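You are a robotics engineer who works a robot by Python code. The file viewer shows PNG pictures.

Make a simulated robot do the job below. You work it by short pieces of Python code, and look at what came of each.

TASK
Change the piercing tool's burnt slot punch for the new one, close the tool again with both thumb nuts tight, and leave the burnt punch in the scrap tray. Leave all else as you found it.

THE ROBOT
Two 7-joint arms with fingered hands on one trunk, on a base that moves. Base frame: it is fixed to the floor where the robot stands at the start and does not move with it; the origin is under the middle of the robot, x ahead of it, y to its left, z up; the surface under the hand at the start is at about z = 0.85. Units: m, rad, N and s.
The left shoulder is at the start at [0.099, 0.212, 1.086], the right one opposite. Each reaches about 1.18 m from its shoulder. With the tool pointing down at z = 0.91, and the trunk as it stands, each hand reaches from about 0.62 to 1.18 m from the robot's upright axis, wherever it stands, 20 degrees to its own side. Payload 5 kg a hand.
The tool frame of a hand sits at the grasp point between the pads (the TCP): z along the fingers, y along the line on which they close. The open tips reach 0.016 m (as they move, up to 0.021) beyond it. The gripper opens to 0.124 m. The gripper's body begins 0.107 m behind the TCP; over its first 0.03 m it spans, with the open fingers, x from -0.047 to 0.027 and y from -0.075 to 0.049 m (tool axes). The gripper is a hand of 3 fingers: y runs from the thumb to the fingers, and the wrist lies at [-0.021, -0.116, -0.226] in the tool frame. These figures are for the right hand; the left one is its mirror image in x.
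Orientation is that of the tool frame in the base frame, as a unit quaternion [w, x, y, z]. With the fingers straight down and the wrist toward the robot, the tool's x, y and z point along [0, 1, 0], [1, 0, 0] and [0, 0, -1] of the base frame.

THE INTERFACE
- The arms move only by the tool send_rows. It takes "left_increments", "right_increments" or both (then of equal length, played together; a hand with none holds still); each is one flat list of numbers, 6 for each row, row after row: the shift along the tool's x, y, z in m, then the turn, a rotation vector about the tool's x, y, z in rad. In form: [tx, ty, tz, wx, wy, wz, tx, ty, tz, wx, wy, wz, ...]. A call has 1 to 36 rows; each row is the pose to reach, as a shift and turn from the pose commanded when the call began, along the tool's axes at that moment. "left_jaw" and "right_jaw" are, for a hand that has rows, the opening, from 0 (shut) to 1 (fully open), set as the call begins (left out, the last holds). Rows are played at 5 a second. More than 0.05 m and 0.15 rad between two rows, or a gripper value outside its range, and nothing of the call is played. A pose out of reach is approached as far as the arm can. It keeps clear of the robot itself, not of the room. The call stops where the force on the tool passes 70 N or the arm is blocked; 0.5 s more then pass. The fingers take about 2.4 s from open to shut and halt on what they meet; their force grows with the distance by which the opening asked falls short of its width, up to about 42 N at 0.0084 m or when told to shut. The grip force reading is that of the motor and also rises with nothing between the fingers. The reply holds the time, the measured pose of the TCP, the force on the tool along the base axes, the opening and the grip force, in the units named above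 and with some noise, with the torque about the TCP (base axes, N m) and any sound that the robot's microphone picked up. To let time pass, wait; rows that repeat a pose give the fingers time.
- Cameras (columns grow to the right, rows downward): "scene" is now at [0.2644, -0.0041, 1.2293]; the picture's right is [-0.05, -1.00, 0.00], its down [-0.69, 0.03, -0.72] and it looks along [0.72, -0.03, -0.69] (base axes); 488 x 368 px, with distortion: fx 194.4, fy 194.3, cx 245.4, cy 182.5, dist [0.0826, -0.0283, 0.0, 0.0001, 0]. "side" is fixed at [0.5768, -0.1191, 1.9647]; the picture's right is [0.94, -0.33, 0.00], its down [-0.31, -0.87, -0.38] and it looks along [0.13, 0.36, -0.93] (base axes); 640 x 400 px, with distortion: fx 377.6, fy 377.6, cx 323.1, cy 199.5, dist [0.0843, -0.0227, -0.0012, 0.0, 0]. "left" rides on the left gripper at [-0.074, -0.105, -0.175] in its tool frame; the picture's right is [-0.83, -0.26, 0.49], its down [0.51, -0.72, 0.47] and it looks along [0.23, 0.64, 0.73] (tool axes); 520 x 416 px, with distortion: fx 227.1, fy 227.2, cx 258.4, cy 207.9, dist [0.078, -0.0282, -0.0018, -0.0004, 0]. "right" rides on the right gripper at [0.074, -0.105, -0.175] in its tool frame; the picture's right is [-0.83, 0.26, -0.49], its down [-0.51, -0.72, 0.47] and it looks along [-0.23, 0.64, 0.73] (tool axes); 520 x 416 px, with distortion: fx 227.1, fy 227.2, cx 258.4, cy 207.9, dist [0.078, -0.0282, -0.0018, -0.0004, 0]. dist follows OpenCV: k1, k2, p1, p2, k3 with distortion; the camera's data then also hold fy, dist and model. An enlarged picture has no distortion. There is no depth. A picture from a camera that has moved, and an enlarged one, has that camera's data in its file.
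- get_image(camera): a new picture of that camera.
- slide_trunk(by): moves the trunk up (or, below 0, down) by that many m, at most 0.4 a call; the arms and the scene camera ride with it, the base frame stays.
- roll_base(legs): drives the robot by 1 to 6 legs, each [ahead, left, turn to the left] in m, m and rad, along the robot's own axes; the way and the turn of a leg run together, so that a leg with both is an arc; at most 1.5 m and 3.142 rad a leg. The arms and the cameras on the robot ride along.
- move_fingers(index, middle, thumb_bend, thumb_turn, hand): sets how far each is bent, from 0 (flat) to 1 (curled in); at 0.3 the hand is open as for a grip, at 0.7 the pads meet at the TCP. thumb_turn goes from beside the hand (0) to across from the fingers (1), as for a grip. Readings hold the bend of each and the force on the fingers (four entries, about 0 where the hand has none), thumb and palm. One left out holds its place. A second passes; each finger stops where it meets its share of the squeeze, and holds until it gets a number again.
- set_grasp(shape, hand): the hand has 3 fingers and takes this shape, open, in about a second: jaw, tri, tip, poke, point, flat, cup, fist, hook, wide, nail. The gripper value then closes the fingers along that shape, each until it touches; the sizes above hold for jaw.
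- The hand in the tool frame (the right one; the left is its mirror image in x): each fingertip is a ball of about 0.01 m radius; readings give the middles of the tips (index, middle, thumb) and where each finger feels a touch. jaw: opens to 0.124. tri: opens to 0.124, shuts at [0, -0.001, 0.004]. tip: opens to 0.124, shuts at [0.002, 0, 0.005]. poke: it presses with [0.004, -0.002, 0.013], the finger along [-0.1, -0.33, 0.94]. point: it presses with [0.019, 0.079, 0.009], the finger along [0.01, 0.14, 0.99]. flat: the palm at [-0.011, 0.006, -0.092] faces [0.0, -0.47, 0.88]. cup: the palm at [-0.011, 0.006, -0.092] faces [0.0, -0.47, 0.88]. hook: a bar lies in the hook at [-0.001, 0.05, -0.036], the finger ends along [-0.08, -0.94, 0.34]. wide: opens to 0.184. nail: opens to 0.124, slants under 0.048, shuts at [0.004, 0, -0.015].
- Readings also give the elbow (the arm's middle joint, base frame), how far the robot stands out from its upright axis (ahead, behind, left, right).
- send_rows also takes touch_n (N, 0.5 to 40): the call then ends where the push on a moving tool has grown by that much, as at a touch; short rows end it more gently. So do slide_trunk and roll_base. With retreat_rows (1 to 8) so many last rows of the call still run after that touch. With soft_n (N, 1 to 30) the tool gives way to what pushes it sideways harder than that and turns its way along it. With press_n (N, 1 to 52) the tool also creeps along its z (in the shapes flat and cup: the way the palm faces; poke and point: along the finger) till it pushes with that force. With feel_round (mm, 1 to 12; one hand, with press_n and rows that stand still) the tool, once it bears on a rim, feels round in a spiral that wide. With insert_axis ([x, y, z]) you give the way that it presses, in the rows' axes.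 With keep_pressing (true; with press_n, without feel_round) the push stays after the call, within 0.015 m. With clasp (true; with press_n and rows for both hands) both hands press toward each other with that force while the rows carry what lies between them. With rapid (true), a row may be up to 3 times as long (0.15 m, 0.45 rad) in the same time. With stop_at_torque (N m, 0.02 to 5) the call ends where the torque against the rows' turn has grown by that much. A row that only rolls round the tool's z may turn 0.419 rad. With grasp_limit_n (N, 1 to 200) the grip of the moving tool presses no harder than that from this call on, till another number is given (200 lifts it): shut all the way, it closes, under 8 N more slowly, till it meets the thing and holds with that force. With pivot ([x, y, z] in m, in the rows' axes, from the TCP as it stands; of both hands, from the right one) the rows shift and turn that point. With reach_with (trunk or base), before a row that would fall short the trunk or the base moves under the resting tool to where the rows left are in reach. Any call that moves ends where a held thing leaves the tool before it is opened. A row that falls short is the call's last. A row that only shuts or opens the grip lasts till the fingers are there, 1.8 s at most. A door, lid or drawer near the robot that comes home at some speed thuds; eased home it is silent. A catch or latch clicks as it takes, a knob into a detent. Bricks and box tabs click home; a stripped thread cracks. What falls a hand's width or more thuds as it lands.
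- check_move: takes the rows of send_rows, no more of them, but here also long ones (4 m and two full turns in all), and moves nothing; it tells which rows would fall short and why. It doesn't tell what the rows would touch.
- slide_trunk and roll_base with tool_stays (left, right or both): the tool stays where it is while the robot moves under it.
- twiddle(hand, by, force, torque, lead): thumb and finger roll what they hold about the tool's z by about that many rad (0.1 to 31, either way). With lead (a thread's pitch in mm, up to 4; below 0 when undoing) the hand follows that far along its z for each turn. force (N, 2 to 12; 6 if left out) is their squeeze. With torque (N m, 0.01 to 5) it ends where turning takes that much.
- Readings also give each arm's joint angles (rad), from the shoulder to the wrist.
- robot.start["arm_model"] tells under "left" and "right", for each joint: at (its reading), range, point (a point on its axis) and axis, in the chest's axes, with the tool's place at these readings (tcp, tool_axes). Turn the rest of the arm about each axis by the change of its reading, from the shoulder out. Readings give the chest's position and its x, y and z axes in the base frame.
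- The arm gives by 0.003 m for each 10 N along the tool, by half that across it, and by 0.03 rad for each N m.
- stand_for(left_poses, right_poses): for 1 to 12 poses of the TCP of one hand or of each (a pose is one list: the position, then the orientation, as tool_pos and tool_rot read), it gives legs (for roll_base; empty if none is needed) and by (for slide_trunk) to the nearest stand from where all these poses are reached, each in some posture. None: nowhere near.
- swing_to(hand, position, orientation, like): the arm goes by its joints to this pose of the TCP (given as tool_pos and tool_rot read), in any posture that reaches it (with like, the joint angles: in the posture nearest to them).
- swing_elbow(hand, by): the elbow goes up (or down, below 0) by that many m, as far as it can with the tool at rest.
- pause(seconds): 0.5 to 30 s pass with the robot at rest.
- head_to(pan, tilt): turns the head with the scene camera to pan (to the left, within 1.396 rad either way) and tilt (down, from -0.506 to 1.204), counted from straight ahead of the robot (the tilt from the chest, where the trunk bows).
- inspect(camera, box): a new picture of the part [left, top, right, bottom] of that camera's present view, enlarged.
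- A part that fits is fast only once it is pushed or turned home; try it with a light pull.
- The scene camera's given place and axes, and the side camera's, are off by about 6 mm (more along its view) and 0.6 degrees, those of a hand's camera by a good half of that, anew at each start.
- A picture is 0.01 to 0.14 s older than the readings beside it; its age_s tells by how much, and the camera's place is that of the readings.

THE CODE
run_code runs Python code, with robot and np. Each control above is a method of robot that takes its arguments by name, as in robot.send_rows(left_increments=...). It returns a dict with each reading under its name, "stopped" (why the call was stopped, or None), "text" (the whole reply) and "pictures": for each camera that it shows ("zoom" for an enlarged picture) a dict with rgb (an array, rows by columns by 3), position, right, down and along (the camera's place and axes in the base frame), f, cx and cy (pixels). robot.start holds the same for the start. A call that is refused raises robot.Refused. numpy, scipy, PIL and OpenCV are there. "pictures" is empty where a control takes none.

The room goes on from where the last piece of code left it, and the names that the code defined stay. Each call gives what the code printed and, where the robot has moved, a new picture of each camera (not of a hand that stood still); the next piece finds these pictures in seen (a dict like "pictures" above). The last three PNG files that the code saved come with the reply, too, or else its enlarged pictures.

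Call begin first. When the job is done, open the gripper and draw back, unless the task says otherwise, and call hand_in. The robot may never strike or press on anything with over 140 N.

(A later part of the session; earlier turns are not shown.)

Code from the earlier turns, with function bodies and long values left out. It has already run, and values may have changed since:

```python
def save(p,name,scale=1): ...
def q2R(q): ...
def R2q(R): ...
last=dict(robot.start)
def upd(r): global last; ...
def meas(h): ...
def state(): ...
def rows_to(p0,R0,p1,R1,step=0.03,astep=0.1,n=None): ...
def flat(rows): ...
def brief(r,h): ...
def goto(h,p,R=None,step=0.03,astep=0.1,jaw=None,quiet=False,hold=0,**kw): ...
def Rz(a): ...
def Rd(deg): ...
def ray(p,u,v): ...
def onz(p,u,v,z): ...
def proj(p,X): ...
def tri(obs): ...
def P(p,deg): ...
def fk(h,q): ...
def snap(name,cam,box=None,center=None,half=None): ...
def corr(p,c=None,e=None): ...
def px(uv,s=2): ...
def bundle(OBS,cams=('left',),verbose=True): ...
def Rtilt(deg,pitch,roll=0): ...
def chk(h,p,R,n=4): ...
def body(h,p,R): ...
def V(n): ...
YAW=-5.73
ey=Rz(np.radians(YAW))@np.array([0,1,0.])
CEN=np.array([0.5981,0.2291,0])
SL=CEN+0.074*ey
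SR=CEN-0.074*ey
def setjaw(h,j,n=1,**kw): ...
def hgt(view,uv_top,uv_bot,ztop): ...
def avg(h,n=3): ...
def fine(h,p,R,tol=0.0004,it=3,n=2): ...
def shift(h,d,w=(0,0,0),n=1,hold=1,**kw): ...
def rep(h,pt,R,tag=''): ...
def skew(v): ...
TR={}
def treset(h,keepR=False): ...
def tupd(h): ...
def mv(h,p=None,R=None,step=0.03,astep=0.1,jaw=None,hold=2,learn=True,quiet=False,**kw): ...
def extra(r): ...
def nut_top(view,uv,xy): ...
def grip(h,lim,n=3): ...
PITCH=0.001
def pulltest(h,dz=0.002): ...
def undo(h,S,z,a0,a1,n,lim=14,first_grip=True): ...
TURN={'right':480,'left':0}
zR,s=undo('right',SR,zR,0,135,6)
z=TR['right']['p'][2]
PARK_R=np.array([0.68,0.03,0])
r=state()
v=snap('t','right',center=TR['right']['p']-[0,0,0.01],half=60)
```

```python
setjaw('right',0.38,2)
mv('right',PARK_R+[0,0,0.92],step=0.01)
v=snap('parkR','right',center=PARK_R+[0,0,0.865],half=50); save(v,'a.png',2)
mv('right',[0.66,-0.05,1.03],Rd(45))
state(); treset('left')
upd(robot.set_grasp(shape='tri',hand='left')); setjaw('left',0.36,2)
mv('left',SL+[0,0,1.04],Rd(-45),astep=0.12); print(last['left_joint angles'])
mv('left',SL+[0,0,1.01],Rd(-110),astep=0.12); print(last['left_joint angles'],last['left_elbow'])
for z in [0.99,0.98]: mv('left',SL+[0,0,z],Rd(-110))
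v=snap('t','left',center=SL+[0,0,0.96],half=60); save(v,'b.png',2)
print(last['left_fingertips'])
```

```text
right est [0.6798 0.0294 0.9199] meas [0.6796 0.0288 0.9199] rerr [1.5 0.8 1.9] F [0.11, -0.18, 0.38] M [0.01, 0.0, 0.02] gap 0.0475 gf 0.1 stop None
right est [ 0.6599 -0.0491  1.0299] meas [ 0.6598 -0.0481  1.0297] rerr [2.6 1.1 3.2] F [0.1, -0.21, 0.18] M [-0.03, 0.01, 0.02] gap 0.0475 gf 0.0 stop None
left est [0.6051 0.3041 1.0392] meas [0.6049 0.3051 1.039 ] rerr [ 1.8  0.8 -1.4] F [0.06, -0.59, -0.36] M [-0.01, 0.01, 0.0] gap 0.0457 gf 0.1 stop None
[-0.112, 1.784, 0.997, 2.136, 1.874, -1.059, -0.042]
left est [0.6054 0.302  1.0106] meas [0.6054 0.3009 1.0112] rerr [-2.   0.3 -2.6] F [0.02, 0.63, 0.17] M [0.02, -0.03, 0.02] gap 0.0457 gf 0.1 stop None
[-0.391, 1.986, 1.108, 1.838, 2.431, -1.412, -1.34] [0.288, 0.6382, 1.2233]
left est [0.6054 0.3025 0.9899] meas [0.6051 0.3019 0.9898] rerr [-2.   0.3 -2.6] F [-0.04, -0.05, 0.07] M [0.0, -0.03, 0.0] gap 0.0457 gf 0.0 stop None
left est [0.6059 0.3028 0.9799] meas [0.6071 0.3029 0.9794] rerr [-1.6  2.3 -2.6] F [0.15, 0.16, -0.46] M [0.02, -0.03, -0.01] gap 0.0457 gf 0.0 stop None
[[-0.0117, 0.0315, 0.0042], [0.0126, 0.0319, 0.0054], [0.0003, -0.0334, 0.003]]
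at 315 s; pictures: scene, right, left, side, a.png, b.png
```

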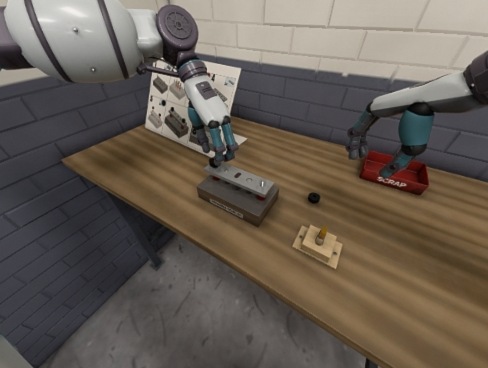

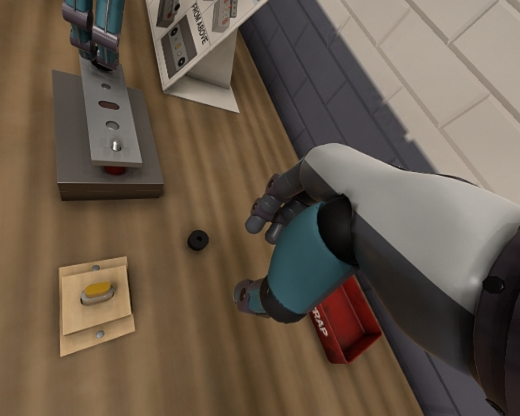

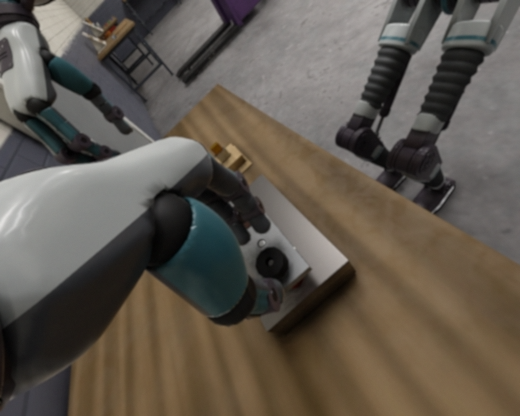

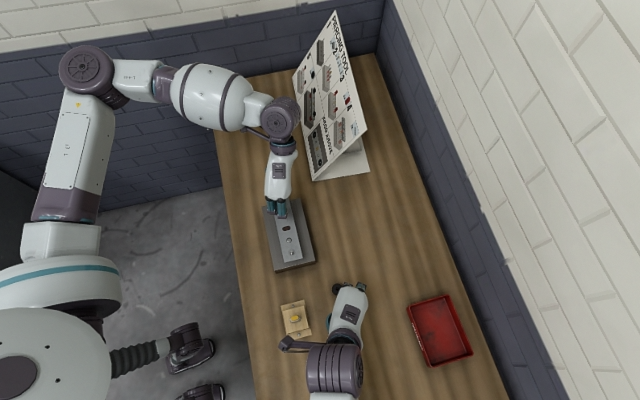

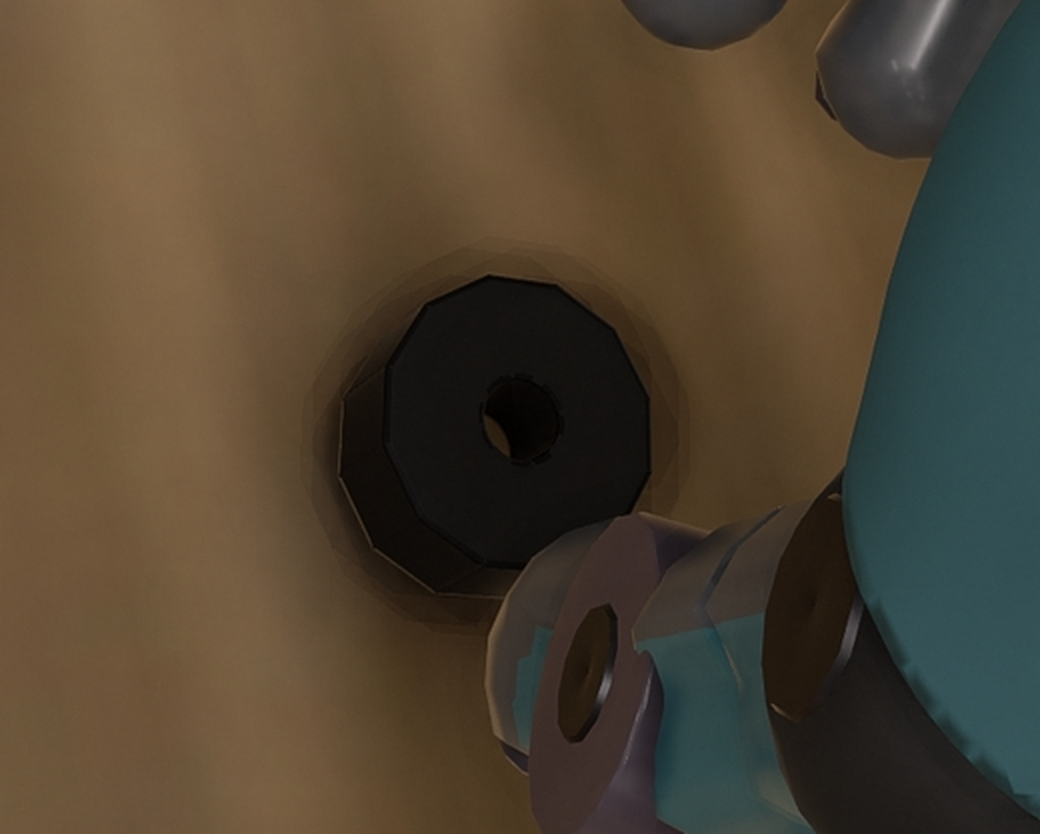

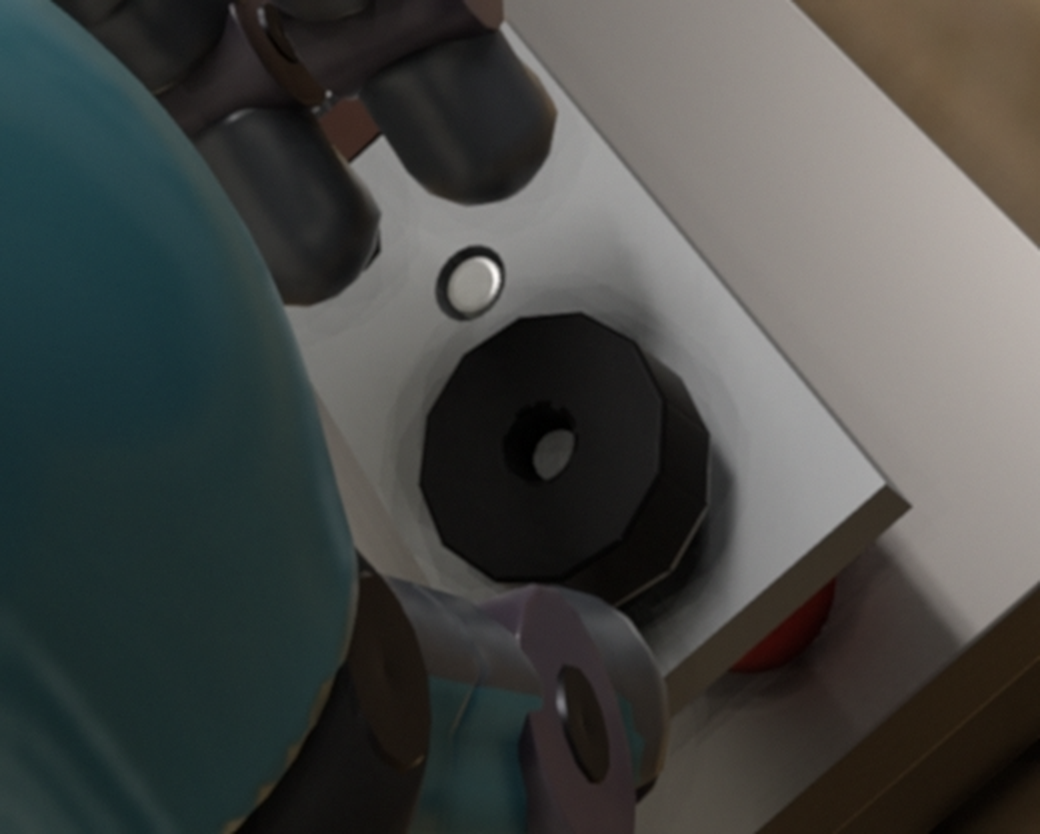

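```python
print(onz(V('parkR'),*px((522,419)),0.8715), nut_top('t',(540,442),SL))
mv('left',SL+[0,0,0.9562],Rd(-110),step=0.005,touch_n=4)
grip('left',14)
for a in [-108,-106,-104,-101,-98,-94,-90,-80,-70,-50]:
    r=mv('left',SL+[0,0,0.9562],Rd(a),learn=False,hold=2,quiet=True); print(a,r['left_moment'],r['left_mean force'],r['left_finger forces'],r['stopped'])
v=snap('t','left',center=SL+[0,0,0.96],half=60); save(v,'b.png',2)
```

```text
[0.6804 0.0304 0.8715] [0.6059 0.3028 0.959 ]
left est [0.6059 0.3025 0.9563] meas [0.6072 0.3019 0.9567] rerr [-2.   0.3 -2.6] F [0.28, -0.08, -0.69] M [0.02, 0.02, -0.01] gap 0.0457 gf 0.0 stop None
grip gap 0.0223 gf 9.9 ff [4.1, 5.0, 0.1, 0.0, 8.7, 0.0] tips [[-0.0121, 0.0197, 0.0051], [0.0115, 0.0191, 0.0052], [0.0008, -0.0236, 0.0028]] F [0.1, -0.26, 0.0] M [-0.02, 0.02, 0.01] None
-108 [0.02, -0.01, -0.05] [1.37, 0.53, 0.05] [5.0, 6.3, 0.0, 0.0, 12.6, 0.1] None
-106 [-0.03, -0.01, -0.05] [0.32, 0.2, -0.86] [6.2, 5.9, 0.1, 0.1, 12.0, 0.0] None
-104 [0.02, 0.01, -0.11] [0.26, 0.05, 0.29] [6.8, 6.0, 0.0, 0.0, 11.8, 0.1] None
-101 [-0.02, 0.01, -0.08] [2.17, -0.01, -0.28] [6.1, 6.8, 0.0, 0.1, 12.4, 0.0] None
-98 [0.03, -0.03, -0.06] [3.39, 1.1, 0.2] [5.9, 6.2, 0.0, 0.0, 12.9, 0.0] None
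-94 [0.02, -0.03, -0.12] [2.86, 1.22, -0.08] [6.2, 6.2, 0.0, 0.0, 12.6, 0.1] None
-90 [-0.01, -0.02, -0.06] [3.13, 1.43, -0.42] [6.0, 6.5, 0.1, 0.1, 12.6, 0.0] None
-80 [0.01, -0.02, -0.06] [0.41, 1.95, 0.17] [6.9, 6.6, 0.1, 0.0, 12.7, 0.1] None
-70 [-0.01, -0.02, -0.02] [2.04, 1.2, -1.12] [7.1, 8.9, 0.0, 0.0, 12.1, 0.0] None
-50 [0.0, 0.01, -0.03] [-0.45, 1.35, -0.1] [5.5, 5.2, 0.0, 0.0, 9.4, 0.1] None
at 328 s; pictures: scene, left, side, b.png
```

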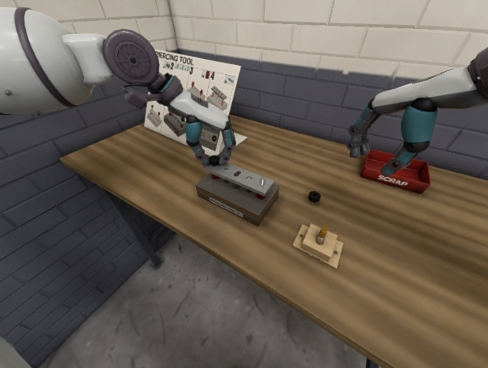

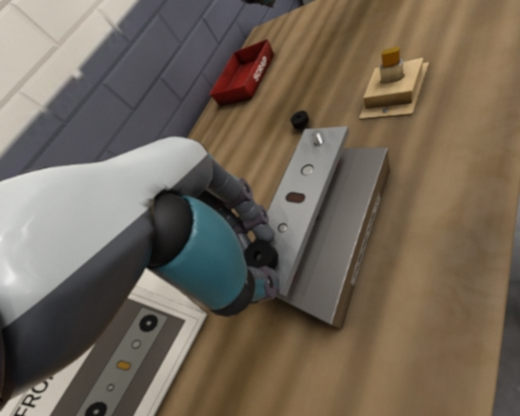

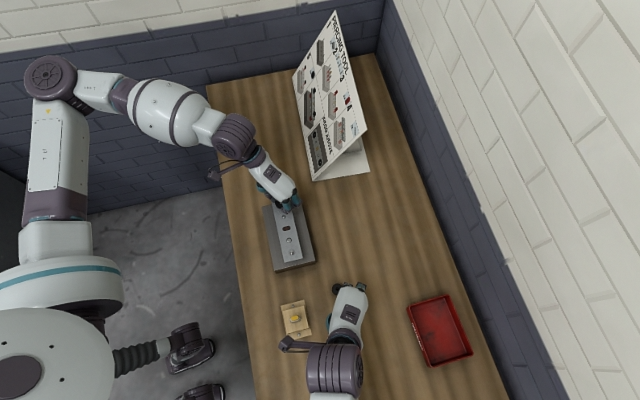

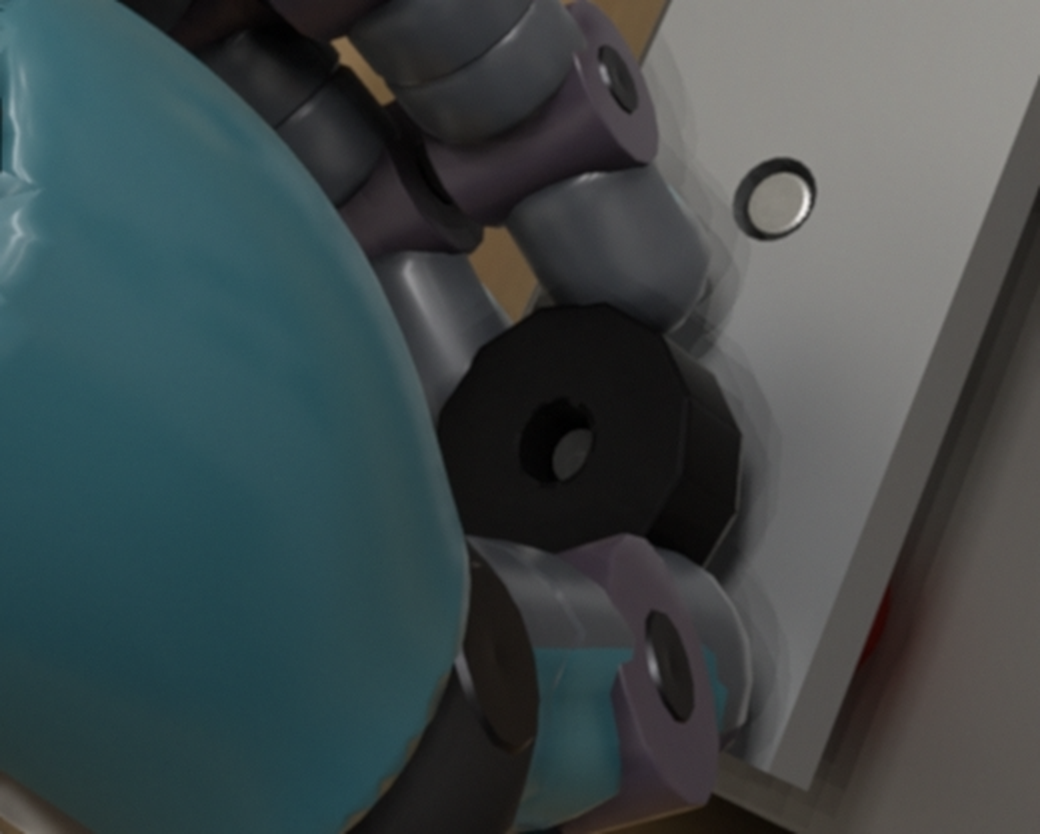

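```python
def undo(h,S,z,a0,a1,n,lim=14):
    for i in range(n):
        setjaw(h,0.36,1)
        mv(h,S+[0,0,z],Rd(a0),astep=0.14,quiet=True)
        r=setjaw(h,0.0,5,grasp_limit_n=lim); g=r[h+'_finger_gap']
        z+=abs(a1-a0)/360*PITCH
        r=mv(h,S+[0,0,z],Rd(a1),astep=0.14,hold=3,learn=False,quiet=True); st=r['stopped']; M=r[h+'_moment']
        TURN[h]+=abs(a1-a0)
        F0,F,p=pulltest(h)
        if F[2]>-2: F0,F,_=pulltest(h)
        print(i,'turned',TURN[h],'z',round(z,4),'gap',g,last[h+'_finger_gap'],'F0',F0,'Fpull',F,'M',M,st); extra(r)
        if st: return z,'stopped'
        if F[2]>-1.6: return z,'free'
        mv(h,p,hold=0,learn=False,quiet=True)
    return z,'on'
r=mv('left',SL+[0,0,0.9565],Rd(15),learn=False,astep=0.14); print(r['left_joint angles'],r['left_elbow']); TURN['left']=125
zL,s=undo('left',SL,0.9565,-110,15,6); print(zL,s)
v=snap('t','left',center=SL+[0,0,0.96],half=60); save(v,'b.png',2)
```

```text
left est [0.6055 0.3027 0.9565] meas [0.6045 0.3021 0.9576] rerr [ 1.6 -1.2  2. ] F [-1.34, -0.12, -0.61] M [-0.01, -0.02, -0.02] gap 0.0224 gf 10.0 stop None
[-0.244, 1.887, 0.946, 2.384, 1.124, -1.339, 1.424] [0.2382, 0.655, 1.2212]
0 turned 250 z 0.9568 gap 0.0224 0.0199 F0 [2.06 0.71 0.34] Fpull [ 2.44  0.28 -3.67] M [-0.06, 0.01, -0.02] None
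  > left joints allow a turn about the tool's z of: [4.189, -1.745]
1 turned 375 z 0.9572 gap 0.0213 0.0217 F0 [ 1.1  -1.76  0.13] Fpull [ 1.83 -3.13 -3.87] M [-0.04, -0.01, -0.02] None
  > left joints allow a turn about the tool's z of: [4.189, -1.745]
2 turned 500 z 0.9575 gap 0.0217 0.0204 F0 [ 0.29 -2.69 -1.92] Fpull [-1.67 -1.68 -6.3 ] M [-0.06, -0.01, -0.03] None
  > left joints allow a turn about the tool's z of: [4.189, -1.745]
3 turned 625 z 0.9579 gap 0.0202 0.0195 F0 [-0.86 -3.25  0.19] Fpull [-1.67 -4.7  -3.48] M [-0.03, 0.04, -0.06] None
  > left joints allow a turn about the tool's z of: [4.189, -1.745]
4 turned 750 z 0.9582 gap 0.0205 0.0194 F0 [ 1.95 -2.19 -2.03] Fpull [ 0.27 -1.55 -4.68] M [0.0, -0.08, -0.05] None
  > left joints allow a turn about the tool's z of: [4.189, -1.745]
5 turned 875 z 0.9586 gap 0.0226 0.022 F0 [-1.48 -2.47 -1.86] Fpull [-0.6  -4.   -5.39] M [0.0, -0.03, -0.04] None
  > left joints allow a turn about the tool's z of: [4.189, -1.745]
0.9585833333333337 on
at 411 s; pictures: scene, left, side, b.png
```

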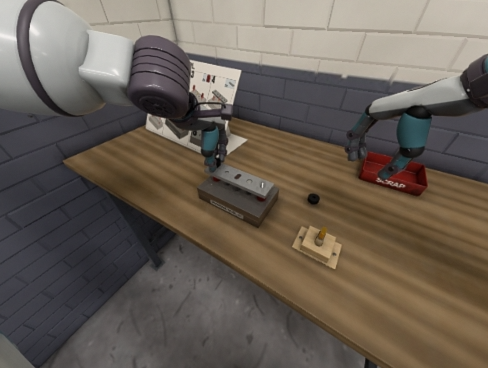

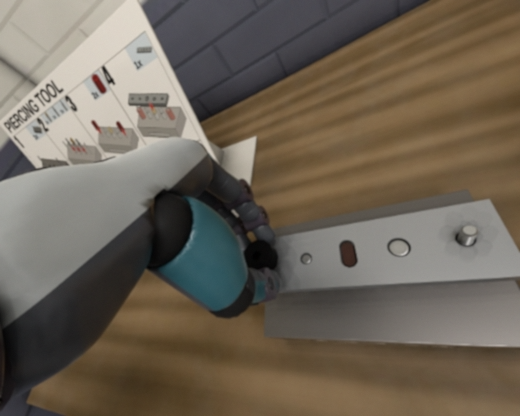

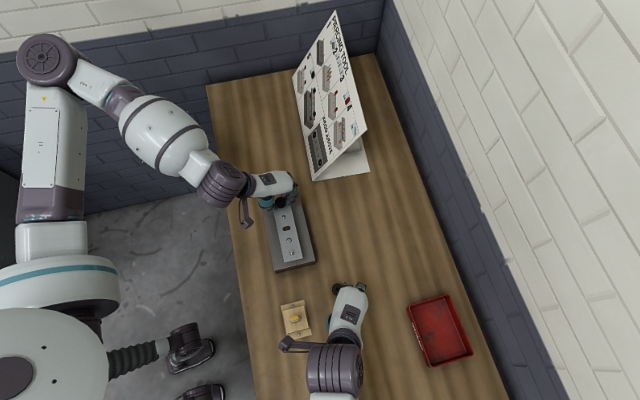

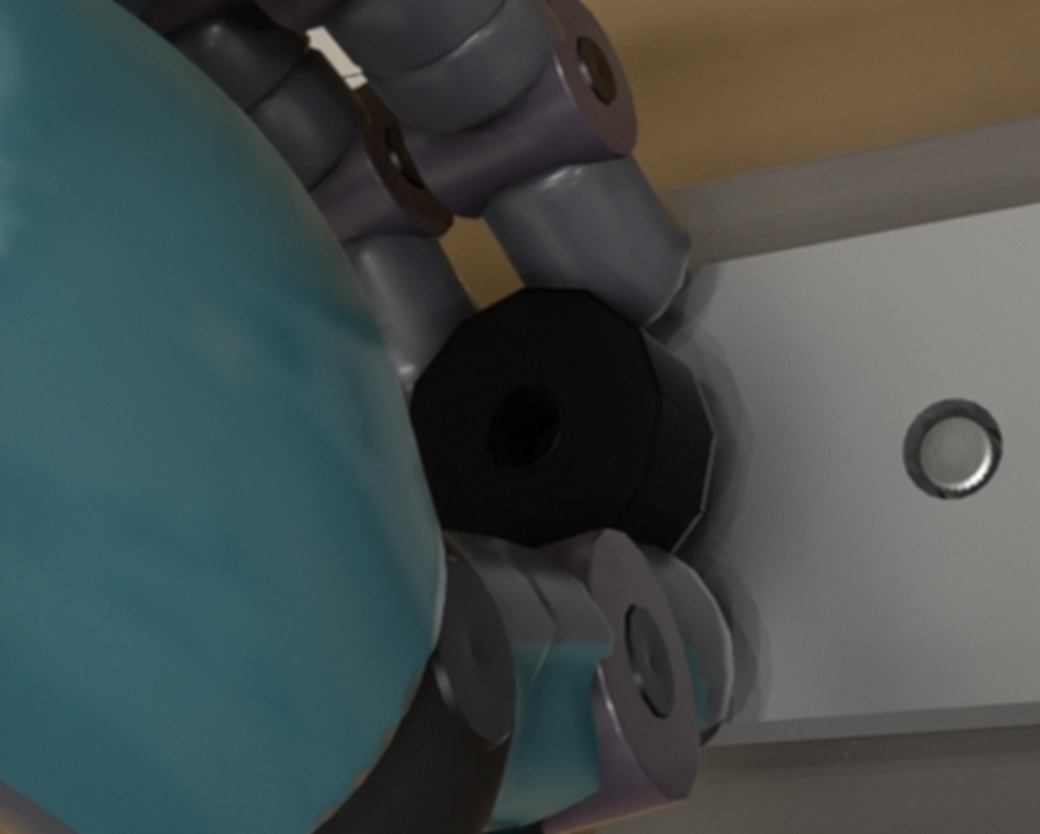

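```python
zL,s=undo('left',SL,zL,-110,15,8); print(zL,s)
if s=='free':
    z=TR['left']['p'][2]
    for dz in [0.003,0.007,0.011,0.016,0.024]:
        r=mv('left',SL+[0,0,z+dz],hold=3,learn=False,step=0.003,touch_n=5)
        if r['stopped'] or r['left_mean force'][2]<-3: break
v=snap('t','left',center=TR['left']['p']-[0,0,0.01],half=60); save(v,'b.png',2)
```

```text
0 turned 1000 z 0.9589 gap 0.021 0.0208 F0 [ 0.48 -3.23  1.07] Fpull [ 0.89 -3.76 -2.5 ] M [-0.01, -0.01, -0.02] None
  > left joints allow a turn about the tool's z of: [4.189, -1.745]
1 turned 1125 z 0.9593 gap 0.0217 0.0214 F0 [-2.44 -0.87 -1.9 ] Fpull [-1.13 -0.91 -8.82] M [-0.02, -0.01, -0.02] None
  > left joints allow a turn about the tool's z of: [4.189, -1.745]
2 turned 1250 z 0.9596 gap 0.0225 0.021 F0 [-3.55 -0.97  0.43] Fpull [-3.24 -0.64 -4.17] M [0.03, 0.02, -0.03] None
  > left joints allow a turn about the tool's z of: [4.189, -1.745]
3 turned 1375 z 0.96 gap 0.0207 0.019 F0 [-0.07  0.48  2.69] Fpull [ 0.32 -0.68 -2.27] M [0.03, 0.0, -0.02] None
  > left joints allow a turn about the tool's z of: [4.189, -1.745]
4 turned 1500 z 0.9603 gap 0.0213 0.0211 F0 [-1.52  4.48 -1.27] Fpull [-1.37  3.94 -2.44] M [0.01, 0.01, -0.01] None
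  > left joints allow a turn about the tool's z of: [4.189, -1.745]
5 turned 1625 z 0.9607 gap 0.0213 0.0208 F0 [-2.21  2.83 -0.51] Fpull [-2.28  1.64 -1.73] M [0.05, 0.03, 0.02] None
  > left joints allow a turn about the tool's z of: [4.189, -1.745]
6 turned 1750 z 0.961 gap 0.0238 0.0216 F0 [-0.98  2.6  -0.46] Fpull [-0.57  1.82 -1.21] M [0.03, 0.0, -0.03] None
  > left joints allow a turn about the tool's z of: [4.189, -1.745]
0.9610138888888896 free
left est [0.6055 0.3027 0.968 ] meas [0.607  0.3023 0.9674] rerr [-0.4  2.8 -2.4] F [-0.89, 1.39, -1.23] M [0.05, 0.03, -0.02] gap 0.0216 gf 13.7 stop None
left est [0.6055 0.3027 0.972 ] meas [0.6051 0.3023 0.9708] rerr [-1.6  1.2 -2.4] F [-0.08, 0.65, -0.55] M [0.02, 0.02, 0.01] gap 0.022 gf 9.0 stop None
left est [0.6055 0.3027 0.976 ] meas [0.6053 0.3024 0.973 ] rerr [-1.6  1.2 -2.4] F [0.02, 0.13, -0.98] M [-0.01, 0.03, 0.0] gap 0.022 gf 9.9 stop None
left est [0.6055 0.3027 0.981 ] meas [0.6059 0.3012 0.9797] rerr [-1.6  1.2 -2.4] F [-0.02, 0.02, -0.72] M [0.0, 0.03, 0.0] gap 0.0218 gf 13.7 stop None
left est [0.6055 0.3027 0.989 ] meas [0.6046 0.3012 0.9899] rerr [-1.6  1.2 -0.8] F [0.2, 0.21, -0.96] M [0.02, -0.07, -0.01] gap 0.0218 gf 14.1 stop None
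at 514 s; pictures: scene, left, side, b.png
```

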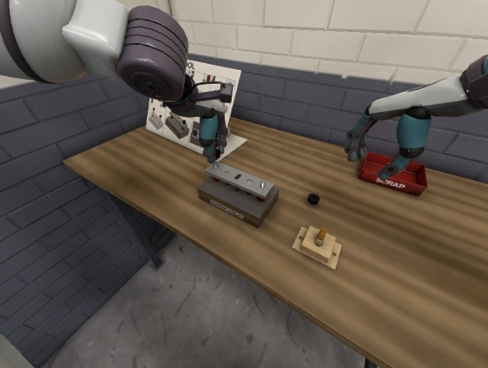

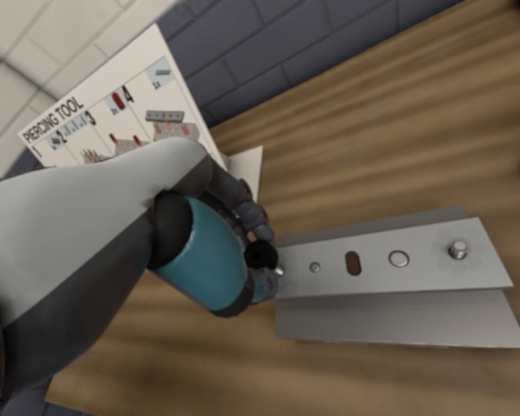

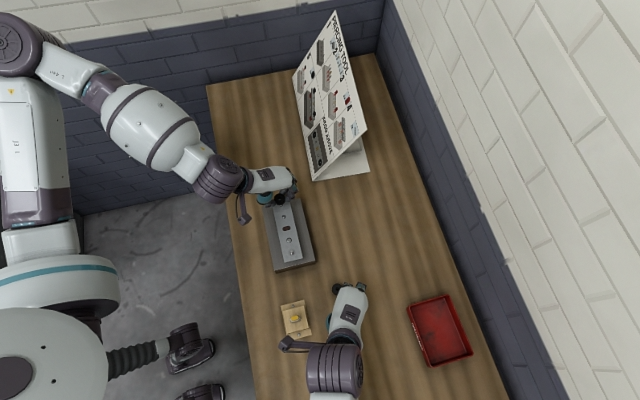

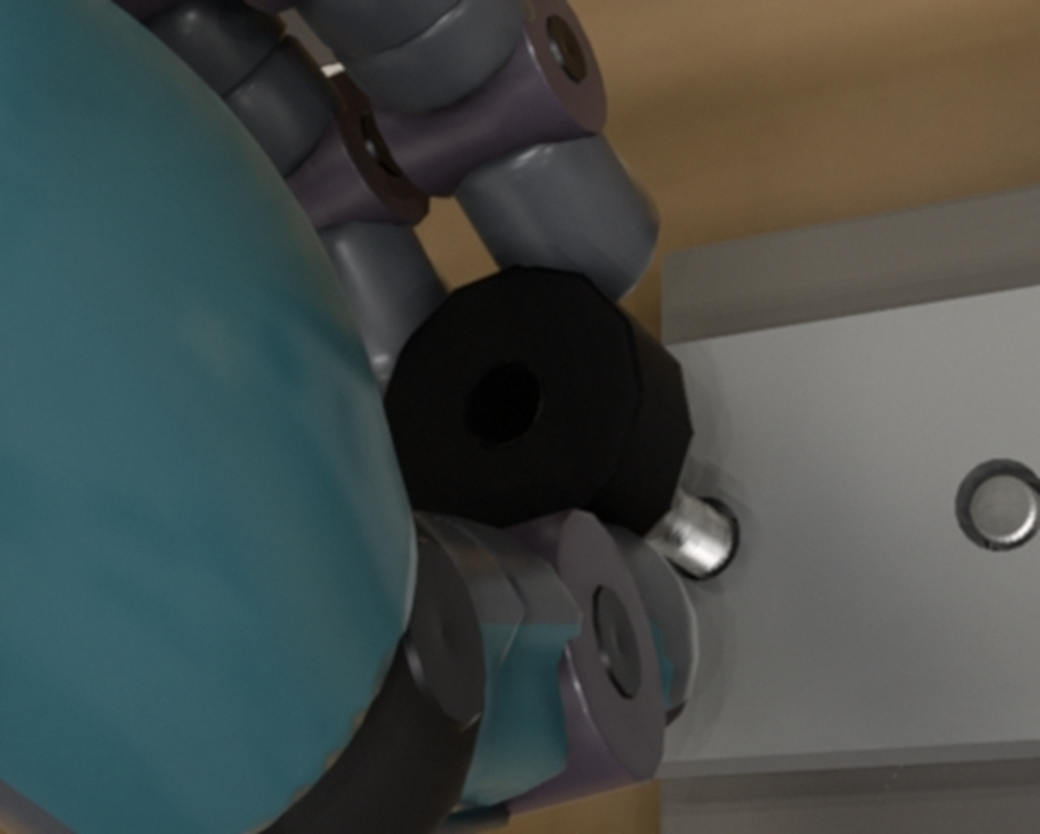

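```python
print(last['left_joint angles'],last['left_elbow'],last['chest position'],last['stands out'])
PARK_L=np.array([0.60,0.43,0])
mv('left',SL+[0,0,1.005],learn=False)
mv('left',PARK_L+[0,0,1.0],Rd(-45),astep=0.1); print(last['left_joint angles'],last['left_elbow'],last['stands out'])
mv('left',PARK_L+[0,0,0.90],step=0.02)
mv('left',PARK_L+[0,0,0.878],step=0.01)
r=mv('left',PARK_L+[0,0,0.863],step=0.001,touch_n=2.5,learn=False)
r=state(); brief(r,'left'); print(r['left_mean force'],r['left_fingertips'],last['left_joint angles'],last['left_elbow'],last['stands out'])
v=snap('t','left',center=TR['left']['p']-[0,0,0.01],half=60); save(v,'a.png',2)
```

```text
[0.218, 2.098, 0.45, 2.37, 1.246, -1.094, 1.494] [0.218, 0.616, 1.3435] [0.0758, -0.0003, 1.1331] [0.734, 0.292, 0.712, 0.629]
left est [0.6055 0.3027 1.005 ] meas [0.6053 0.3008 1.0051] rerr [-0.4  2.8 -2.4] F [-0.45, 0.17, -0.65] M [-0.02, -0.01, -0.02] gap 0.0218 gf 14.3 stop None
left est [0.6003 0.4293 1.0002] meas [0.6006 0.4283 1.0005] rerr [-4.5  0.3  0.5] F [-0.44, 0.51, -0.63] M [0.01, 0.04, 0.01] gap 0.0217 gf 14.0 stop None
[0.471, 1.607, 0.34, 2.018, 1.909, -1.133, -0.346] [0.1303, 0.6874, 1.1435] [0.734, 0.292, 0.768, 0.63]
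left est [0.5999 0.4302 0.8997] meas [0.5999 0.4306 0.8991] rerr [-0.4  1.6  5.2] F [0.23, -0.12, -1.2] M [-0.01, 0.0, 0.02] gap 0.0216 gf 13.7 stop None
left est [0.6    0.4302 0.8784] meas [0.6    0.4307 0.8792] rerr [-0.2  1.2  4.1] F [-0.04, -0.04, -1.28] M [0.0, 0.0, 0.0] gap 0.0216 gf 13.9 stop None
left est [0.6006 0.4288 0.8694] meas [0.6006 0.4288 0.8694] rerr [-0.8  1.2  4.1] F [0.6, 1.0, 1.0] M [-0.04, 0.02, 0.03] gap 0.0209 gf 14.0 stop stopped in row 12 (left hand): the force on the tool changed by as much as was asked; the commanded pose now lies on the row's line, as far along as the tool got
left pos [0.6006, 0.4289, 0.8694] rot [0.0, 0.923, 0.385, -0.001] F [0.3, 0.8, 0.6] M [-0.05, 0.02, -0.02] gap 0.0209 gf 13.7 stopped None
[0.17, 0.14, 0.15] [[-0.0121, 0.0193, 0.0052], [0.0121, 0.0185, 0.005], [0.0, -0.0231, 0.003]] [0.389, 1.501, 0.202, 2.042, 1.744, -0.984, -0.394] [0.1222, 0.6871, 1.0869] [0.734, 0.292, 0.77, 0.629]
at 524 s; pictures: scene, left, side, a.png
```

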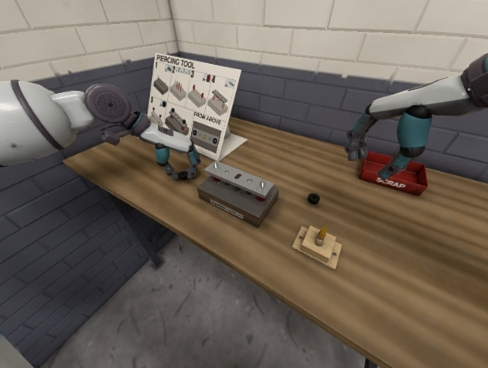

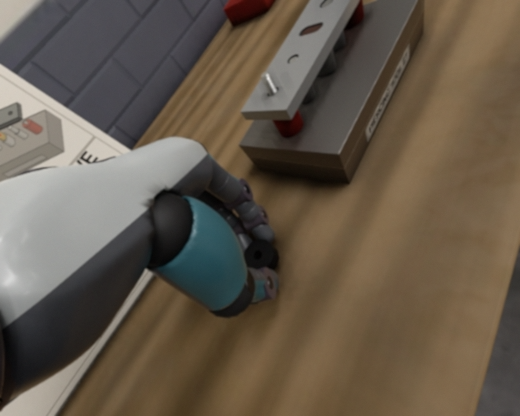

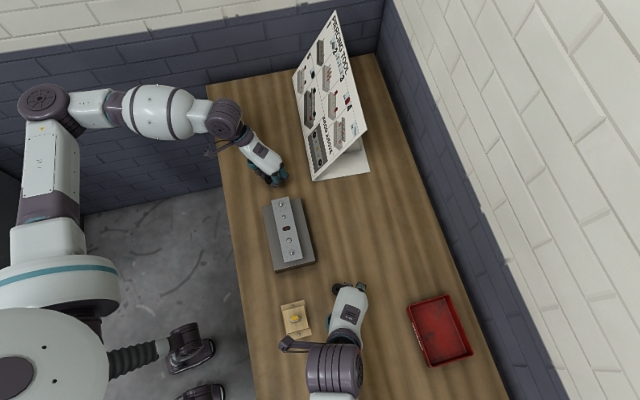

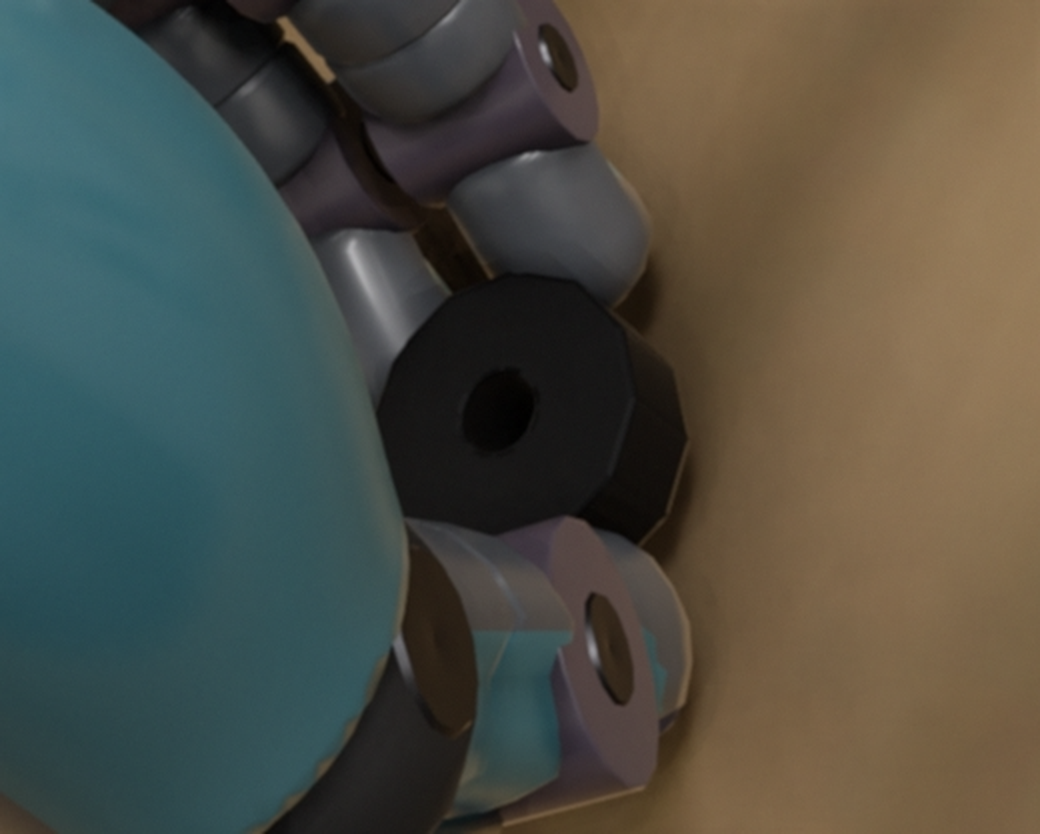

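```python
setjaw('left',0.38,2)
mv('left',PARK_L+[0,0,0.92],step=0.01)
v=snap('parkL','left',center=PARK_L+[0,0,0.865],half=50); save(v,'a.png',2)
mv('left',PARK_L+[0,0,1.01],step=0.03)
RP=Rd(YAW)
mv('left',CEN+[0,0,1.01],RP,jaw=0.6,astep=0.1); print(last['left_joint angles'],last['left_elbow'])
for z in [0.995,0.98,0.97]: mv('left',CEN+[0,0,z],RP)
print(last['left_joint angles'],last['left_elbow'],last['left_fingertips'])
v=snap('t','left',center=CEN+[0,0,0.94],half=130); save(v,'b.png',2)
```

```text
left est [0.5996 0.4306 0.9196] meas [0.5992 0.4311 0.9192] rerr [-0.8  1.2  4.1] F [0.13, -0.16, 0.21] M [0.02, 0.0, -0.03] gap 0.0451 gf 0.0 stop None
left est [0.6001 0.43   1.0107] meas [0.6002 0.4299 1.0118] rerr [-0.5  1.5  4.1] F [-0.02, 0.02, 0.76] M [0.01, -0.01, 0.02] gap 0.0451 gf 0.2 stop None
left est [0.598  0.2299 1.0089] meas [0.598  0.2314 1.0076] rerr [ 0.   0.  -1.9] F [0.2, -0.27, 0.15] M [-0.03, 0.0, 0.0] gap 0.0726 gf 0.0 stop None
[0.255, 2.208, 0.463, 2.377, 1.368, -0.846, 1.236] [0.2249, 0.5856, 1.3854]
left est [0.598  0.2293 0.9947] meas [0.5979 0.2297 0.9941] rerr [ 1.5  1.3 -4.7] F [0.03, 0.08, -0.09] M [0.01, -0.02, -0.01] gap 0.0726 gf 0.1 stop None
left est [0.5983 0.2293 0.9801] meas [0.5988 0.2298 0.9803] rerr [ 1.5  1.3 -4.7] F [0.0, 0.19, 0.0] M [-0.02, 0.0, 0.01] gap 0.0726 gf 0.0 stop None
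left est [0.5979 0.2291 0.9703] meas [0.5971 0.229  0.9712] rerr [ 1.5  1.3 -4.7] F [0.36, 0.07, 0.59] M [0.06, -0.01, -0.03] gap 0.0726 gf 0.0 stop None
[0.178, 2.208, 0.449, 2.396, 1.237, -0.827, 1.326] [0.2455, 0.5851, 1.3769] [[-0.0134, 0.0456, 0.005], [0.0116, 0.0474, 0.005], [0.0012, -0.0473, 0.0044]]
at 533 s; pictures: scene, left, side, a.png, b.png
```

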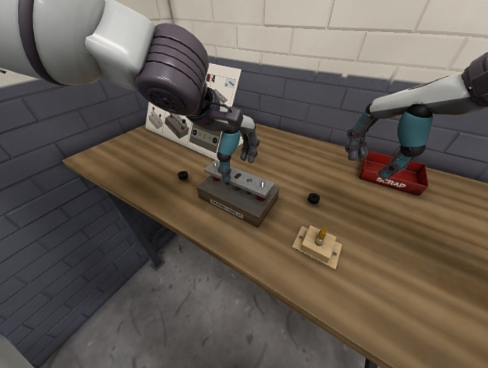

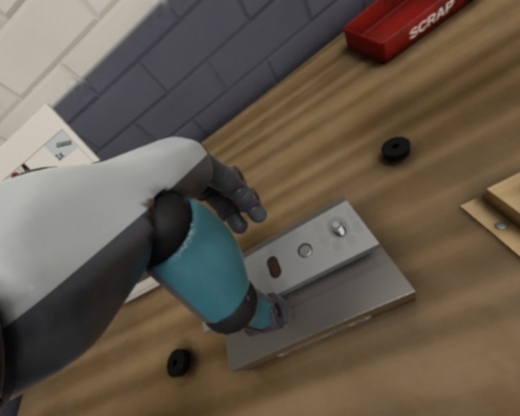

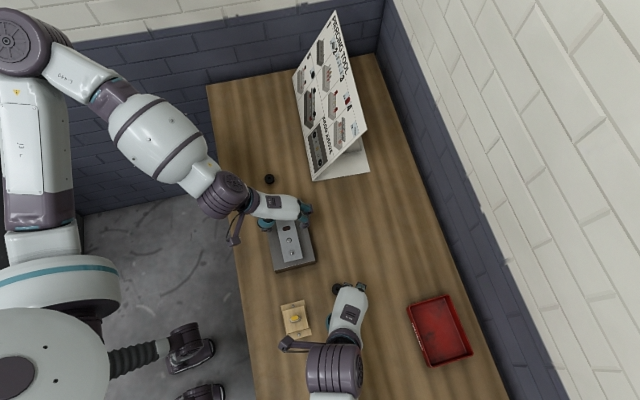

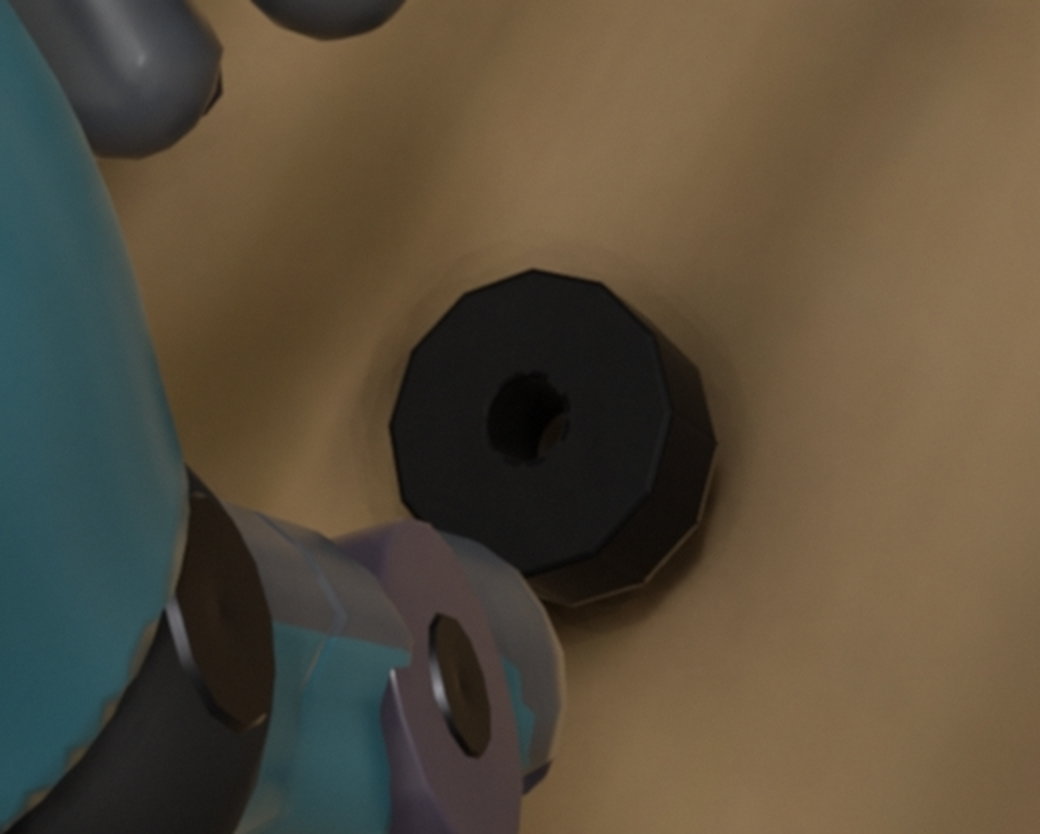

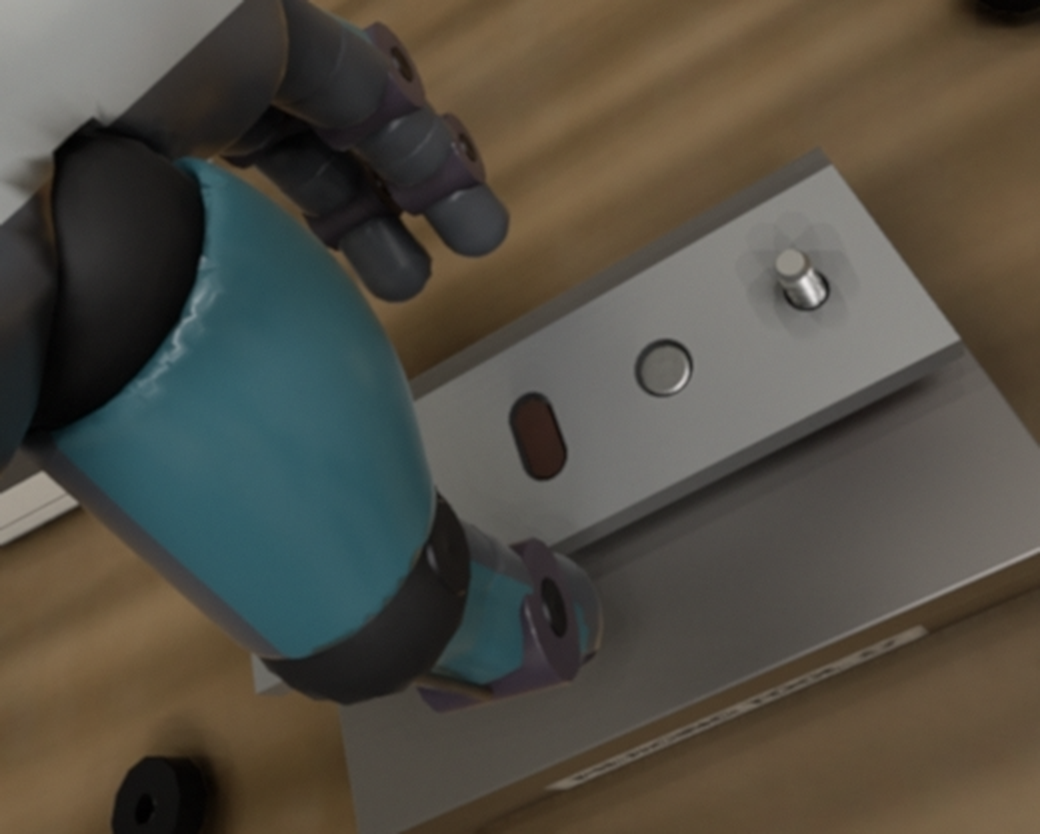

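```python
PL0=onz(V('parkL'),*px((528,417)),0.8715); PR0=onz(V('parkR'),*px((522,419)),0.8715); print(PL0,PR0)
mv('left',CEN+[0,0,0.9348],RP,step=0.005,touch_n=4)
grip('left',28,6)
r=state(); print(r['left_mean force'],r['left_finger forces'],r['left_fingertips'],r['left_finger_gap'])
v=snap('pl_grip','left',center=CEN-0.03*ey+[0,0,0.935],half=130); save(v,'a.png',2)
for z in [0.937,0.939,0.942]:
    r=mv('left',CEN+[0,0,z],RP,step=0.001,hold=3,learn=False); print(r['left_fingertips'])
v=snap('t','right',center=CEN+[0,0,0.93],half=75); save(v,'b.png',2)
v=snap('t2','scene',center=CEN+[0,0,0.93],half=55); save(v,'c.png',2)
```

```text
[0.5991 0.4294 0.8715] [0.6804 0.0304 0.8715]
left est [0.5981 0.2289 0.9349] meas [0.5981 0.2283 0.9353] rerr [ 1.5  1.3 -4.7] F [0.02, -0.04, -0.13] M [0.02, -0.02, -0.01] gap 0.0726 gf 0.0 stop None
grip gap 0.043 gf 28.1 ff [13.8, 14.4, 0.0, 0.0, 26.7, 0.1] tips [[-0.012, 0.032, 0.0047], [0.0127, 0.0327, 0.0052], [0.0003, -0.0339, 0.0031]] F [0.81, -0.43, 0.07] M [0.03, -0.03, -0.05] None
[1.21, -1.18, -0.01] [13.8, 14.5, 0.0, 0.1, 26.8, 0.1] [[-0.012, 0.032, 0.0047], [0.0127, 0.0327, 0.0052], [0.0003, -0.0339, 0.0031]] 0.043
left est [0.5981 0.2291 0.937 ] meas [0.5979 0.2277 0.9348] rerr [ 1.5  1.3 -6.1] F [0.44, -0.5, -4.03] M [0.01, 0.01, -0.01] gap 0.043 gf 27.9 stop None
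[[-0.012, 0.032, 0.0047], [0.0127, 0.0327, 0.0052], [0.0003, -0.0339, 0.0031]]
left est [0.5981 0.2291 0.939 ] meas [0.5981 0.2281 0.9363] rerr [-1.3  1.5 -4.7] F [0.33, 0.26, -6.07] M [0.01, 0.01, 0.02] gap 0.0428 gf 28.1 stop None
[[-0.012, 0.032, 0.0047], [0.0127, 0.0327, 0.0052], [0.0003, -0.0339, 0.0031]]
left est [0.5981 0.2291 0.942 ] meas [0.599  0.2303 0.939 ] rerr [-1.3  1.5 -4.7] F [-0.17, -0.43, -6.45] M [0.0, 0.02, 0.0] gap 0.0428 gf 27.9 stop None
[[-0.012, 0.032, 0.0047], [0.0127, 0.0327, 0.0052], [0.0003, -0.0339, 0.0031]]
at 543 s; pictures: scene, left, side, a.png, b.png, c.png
```

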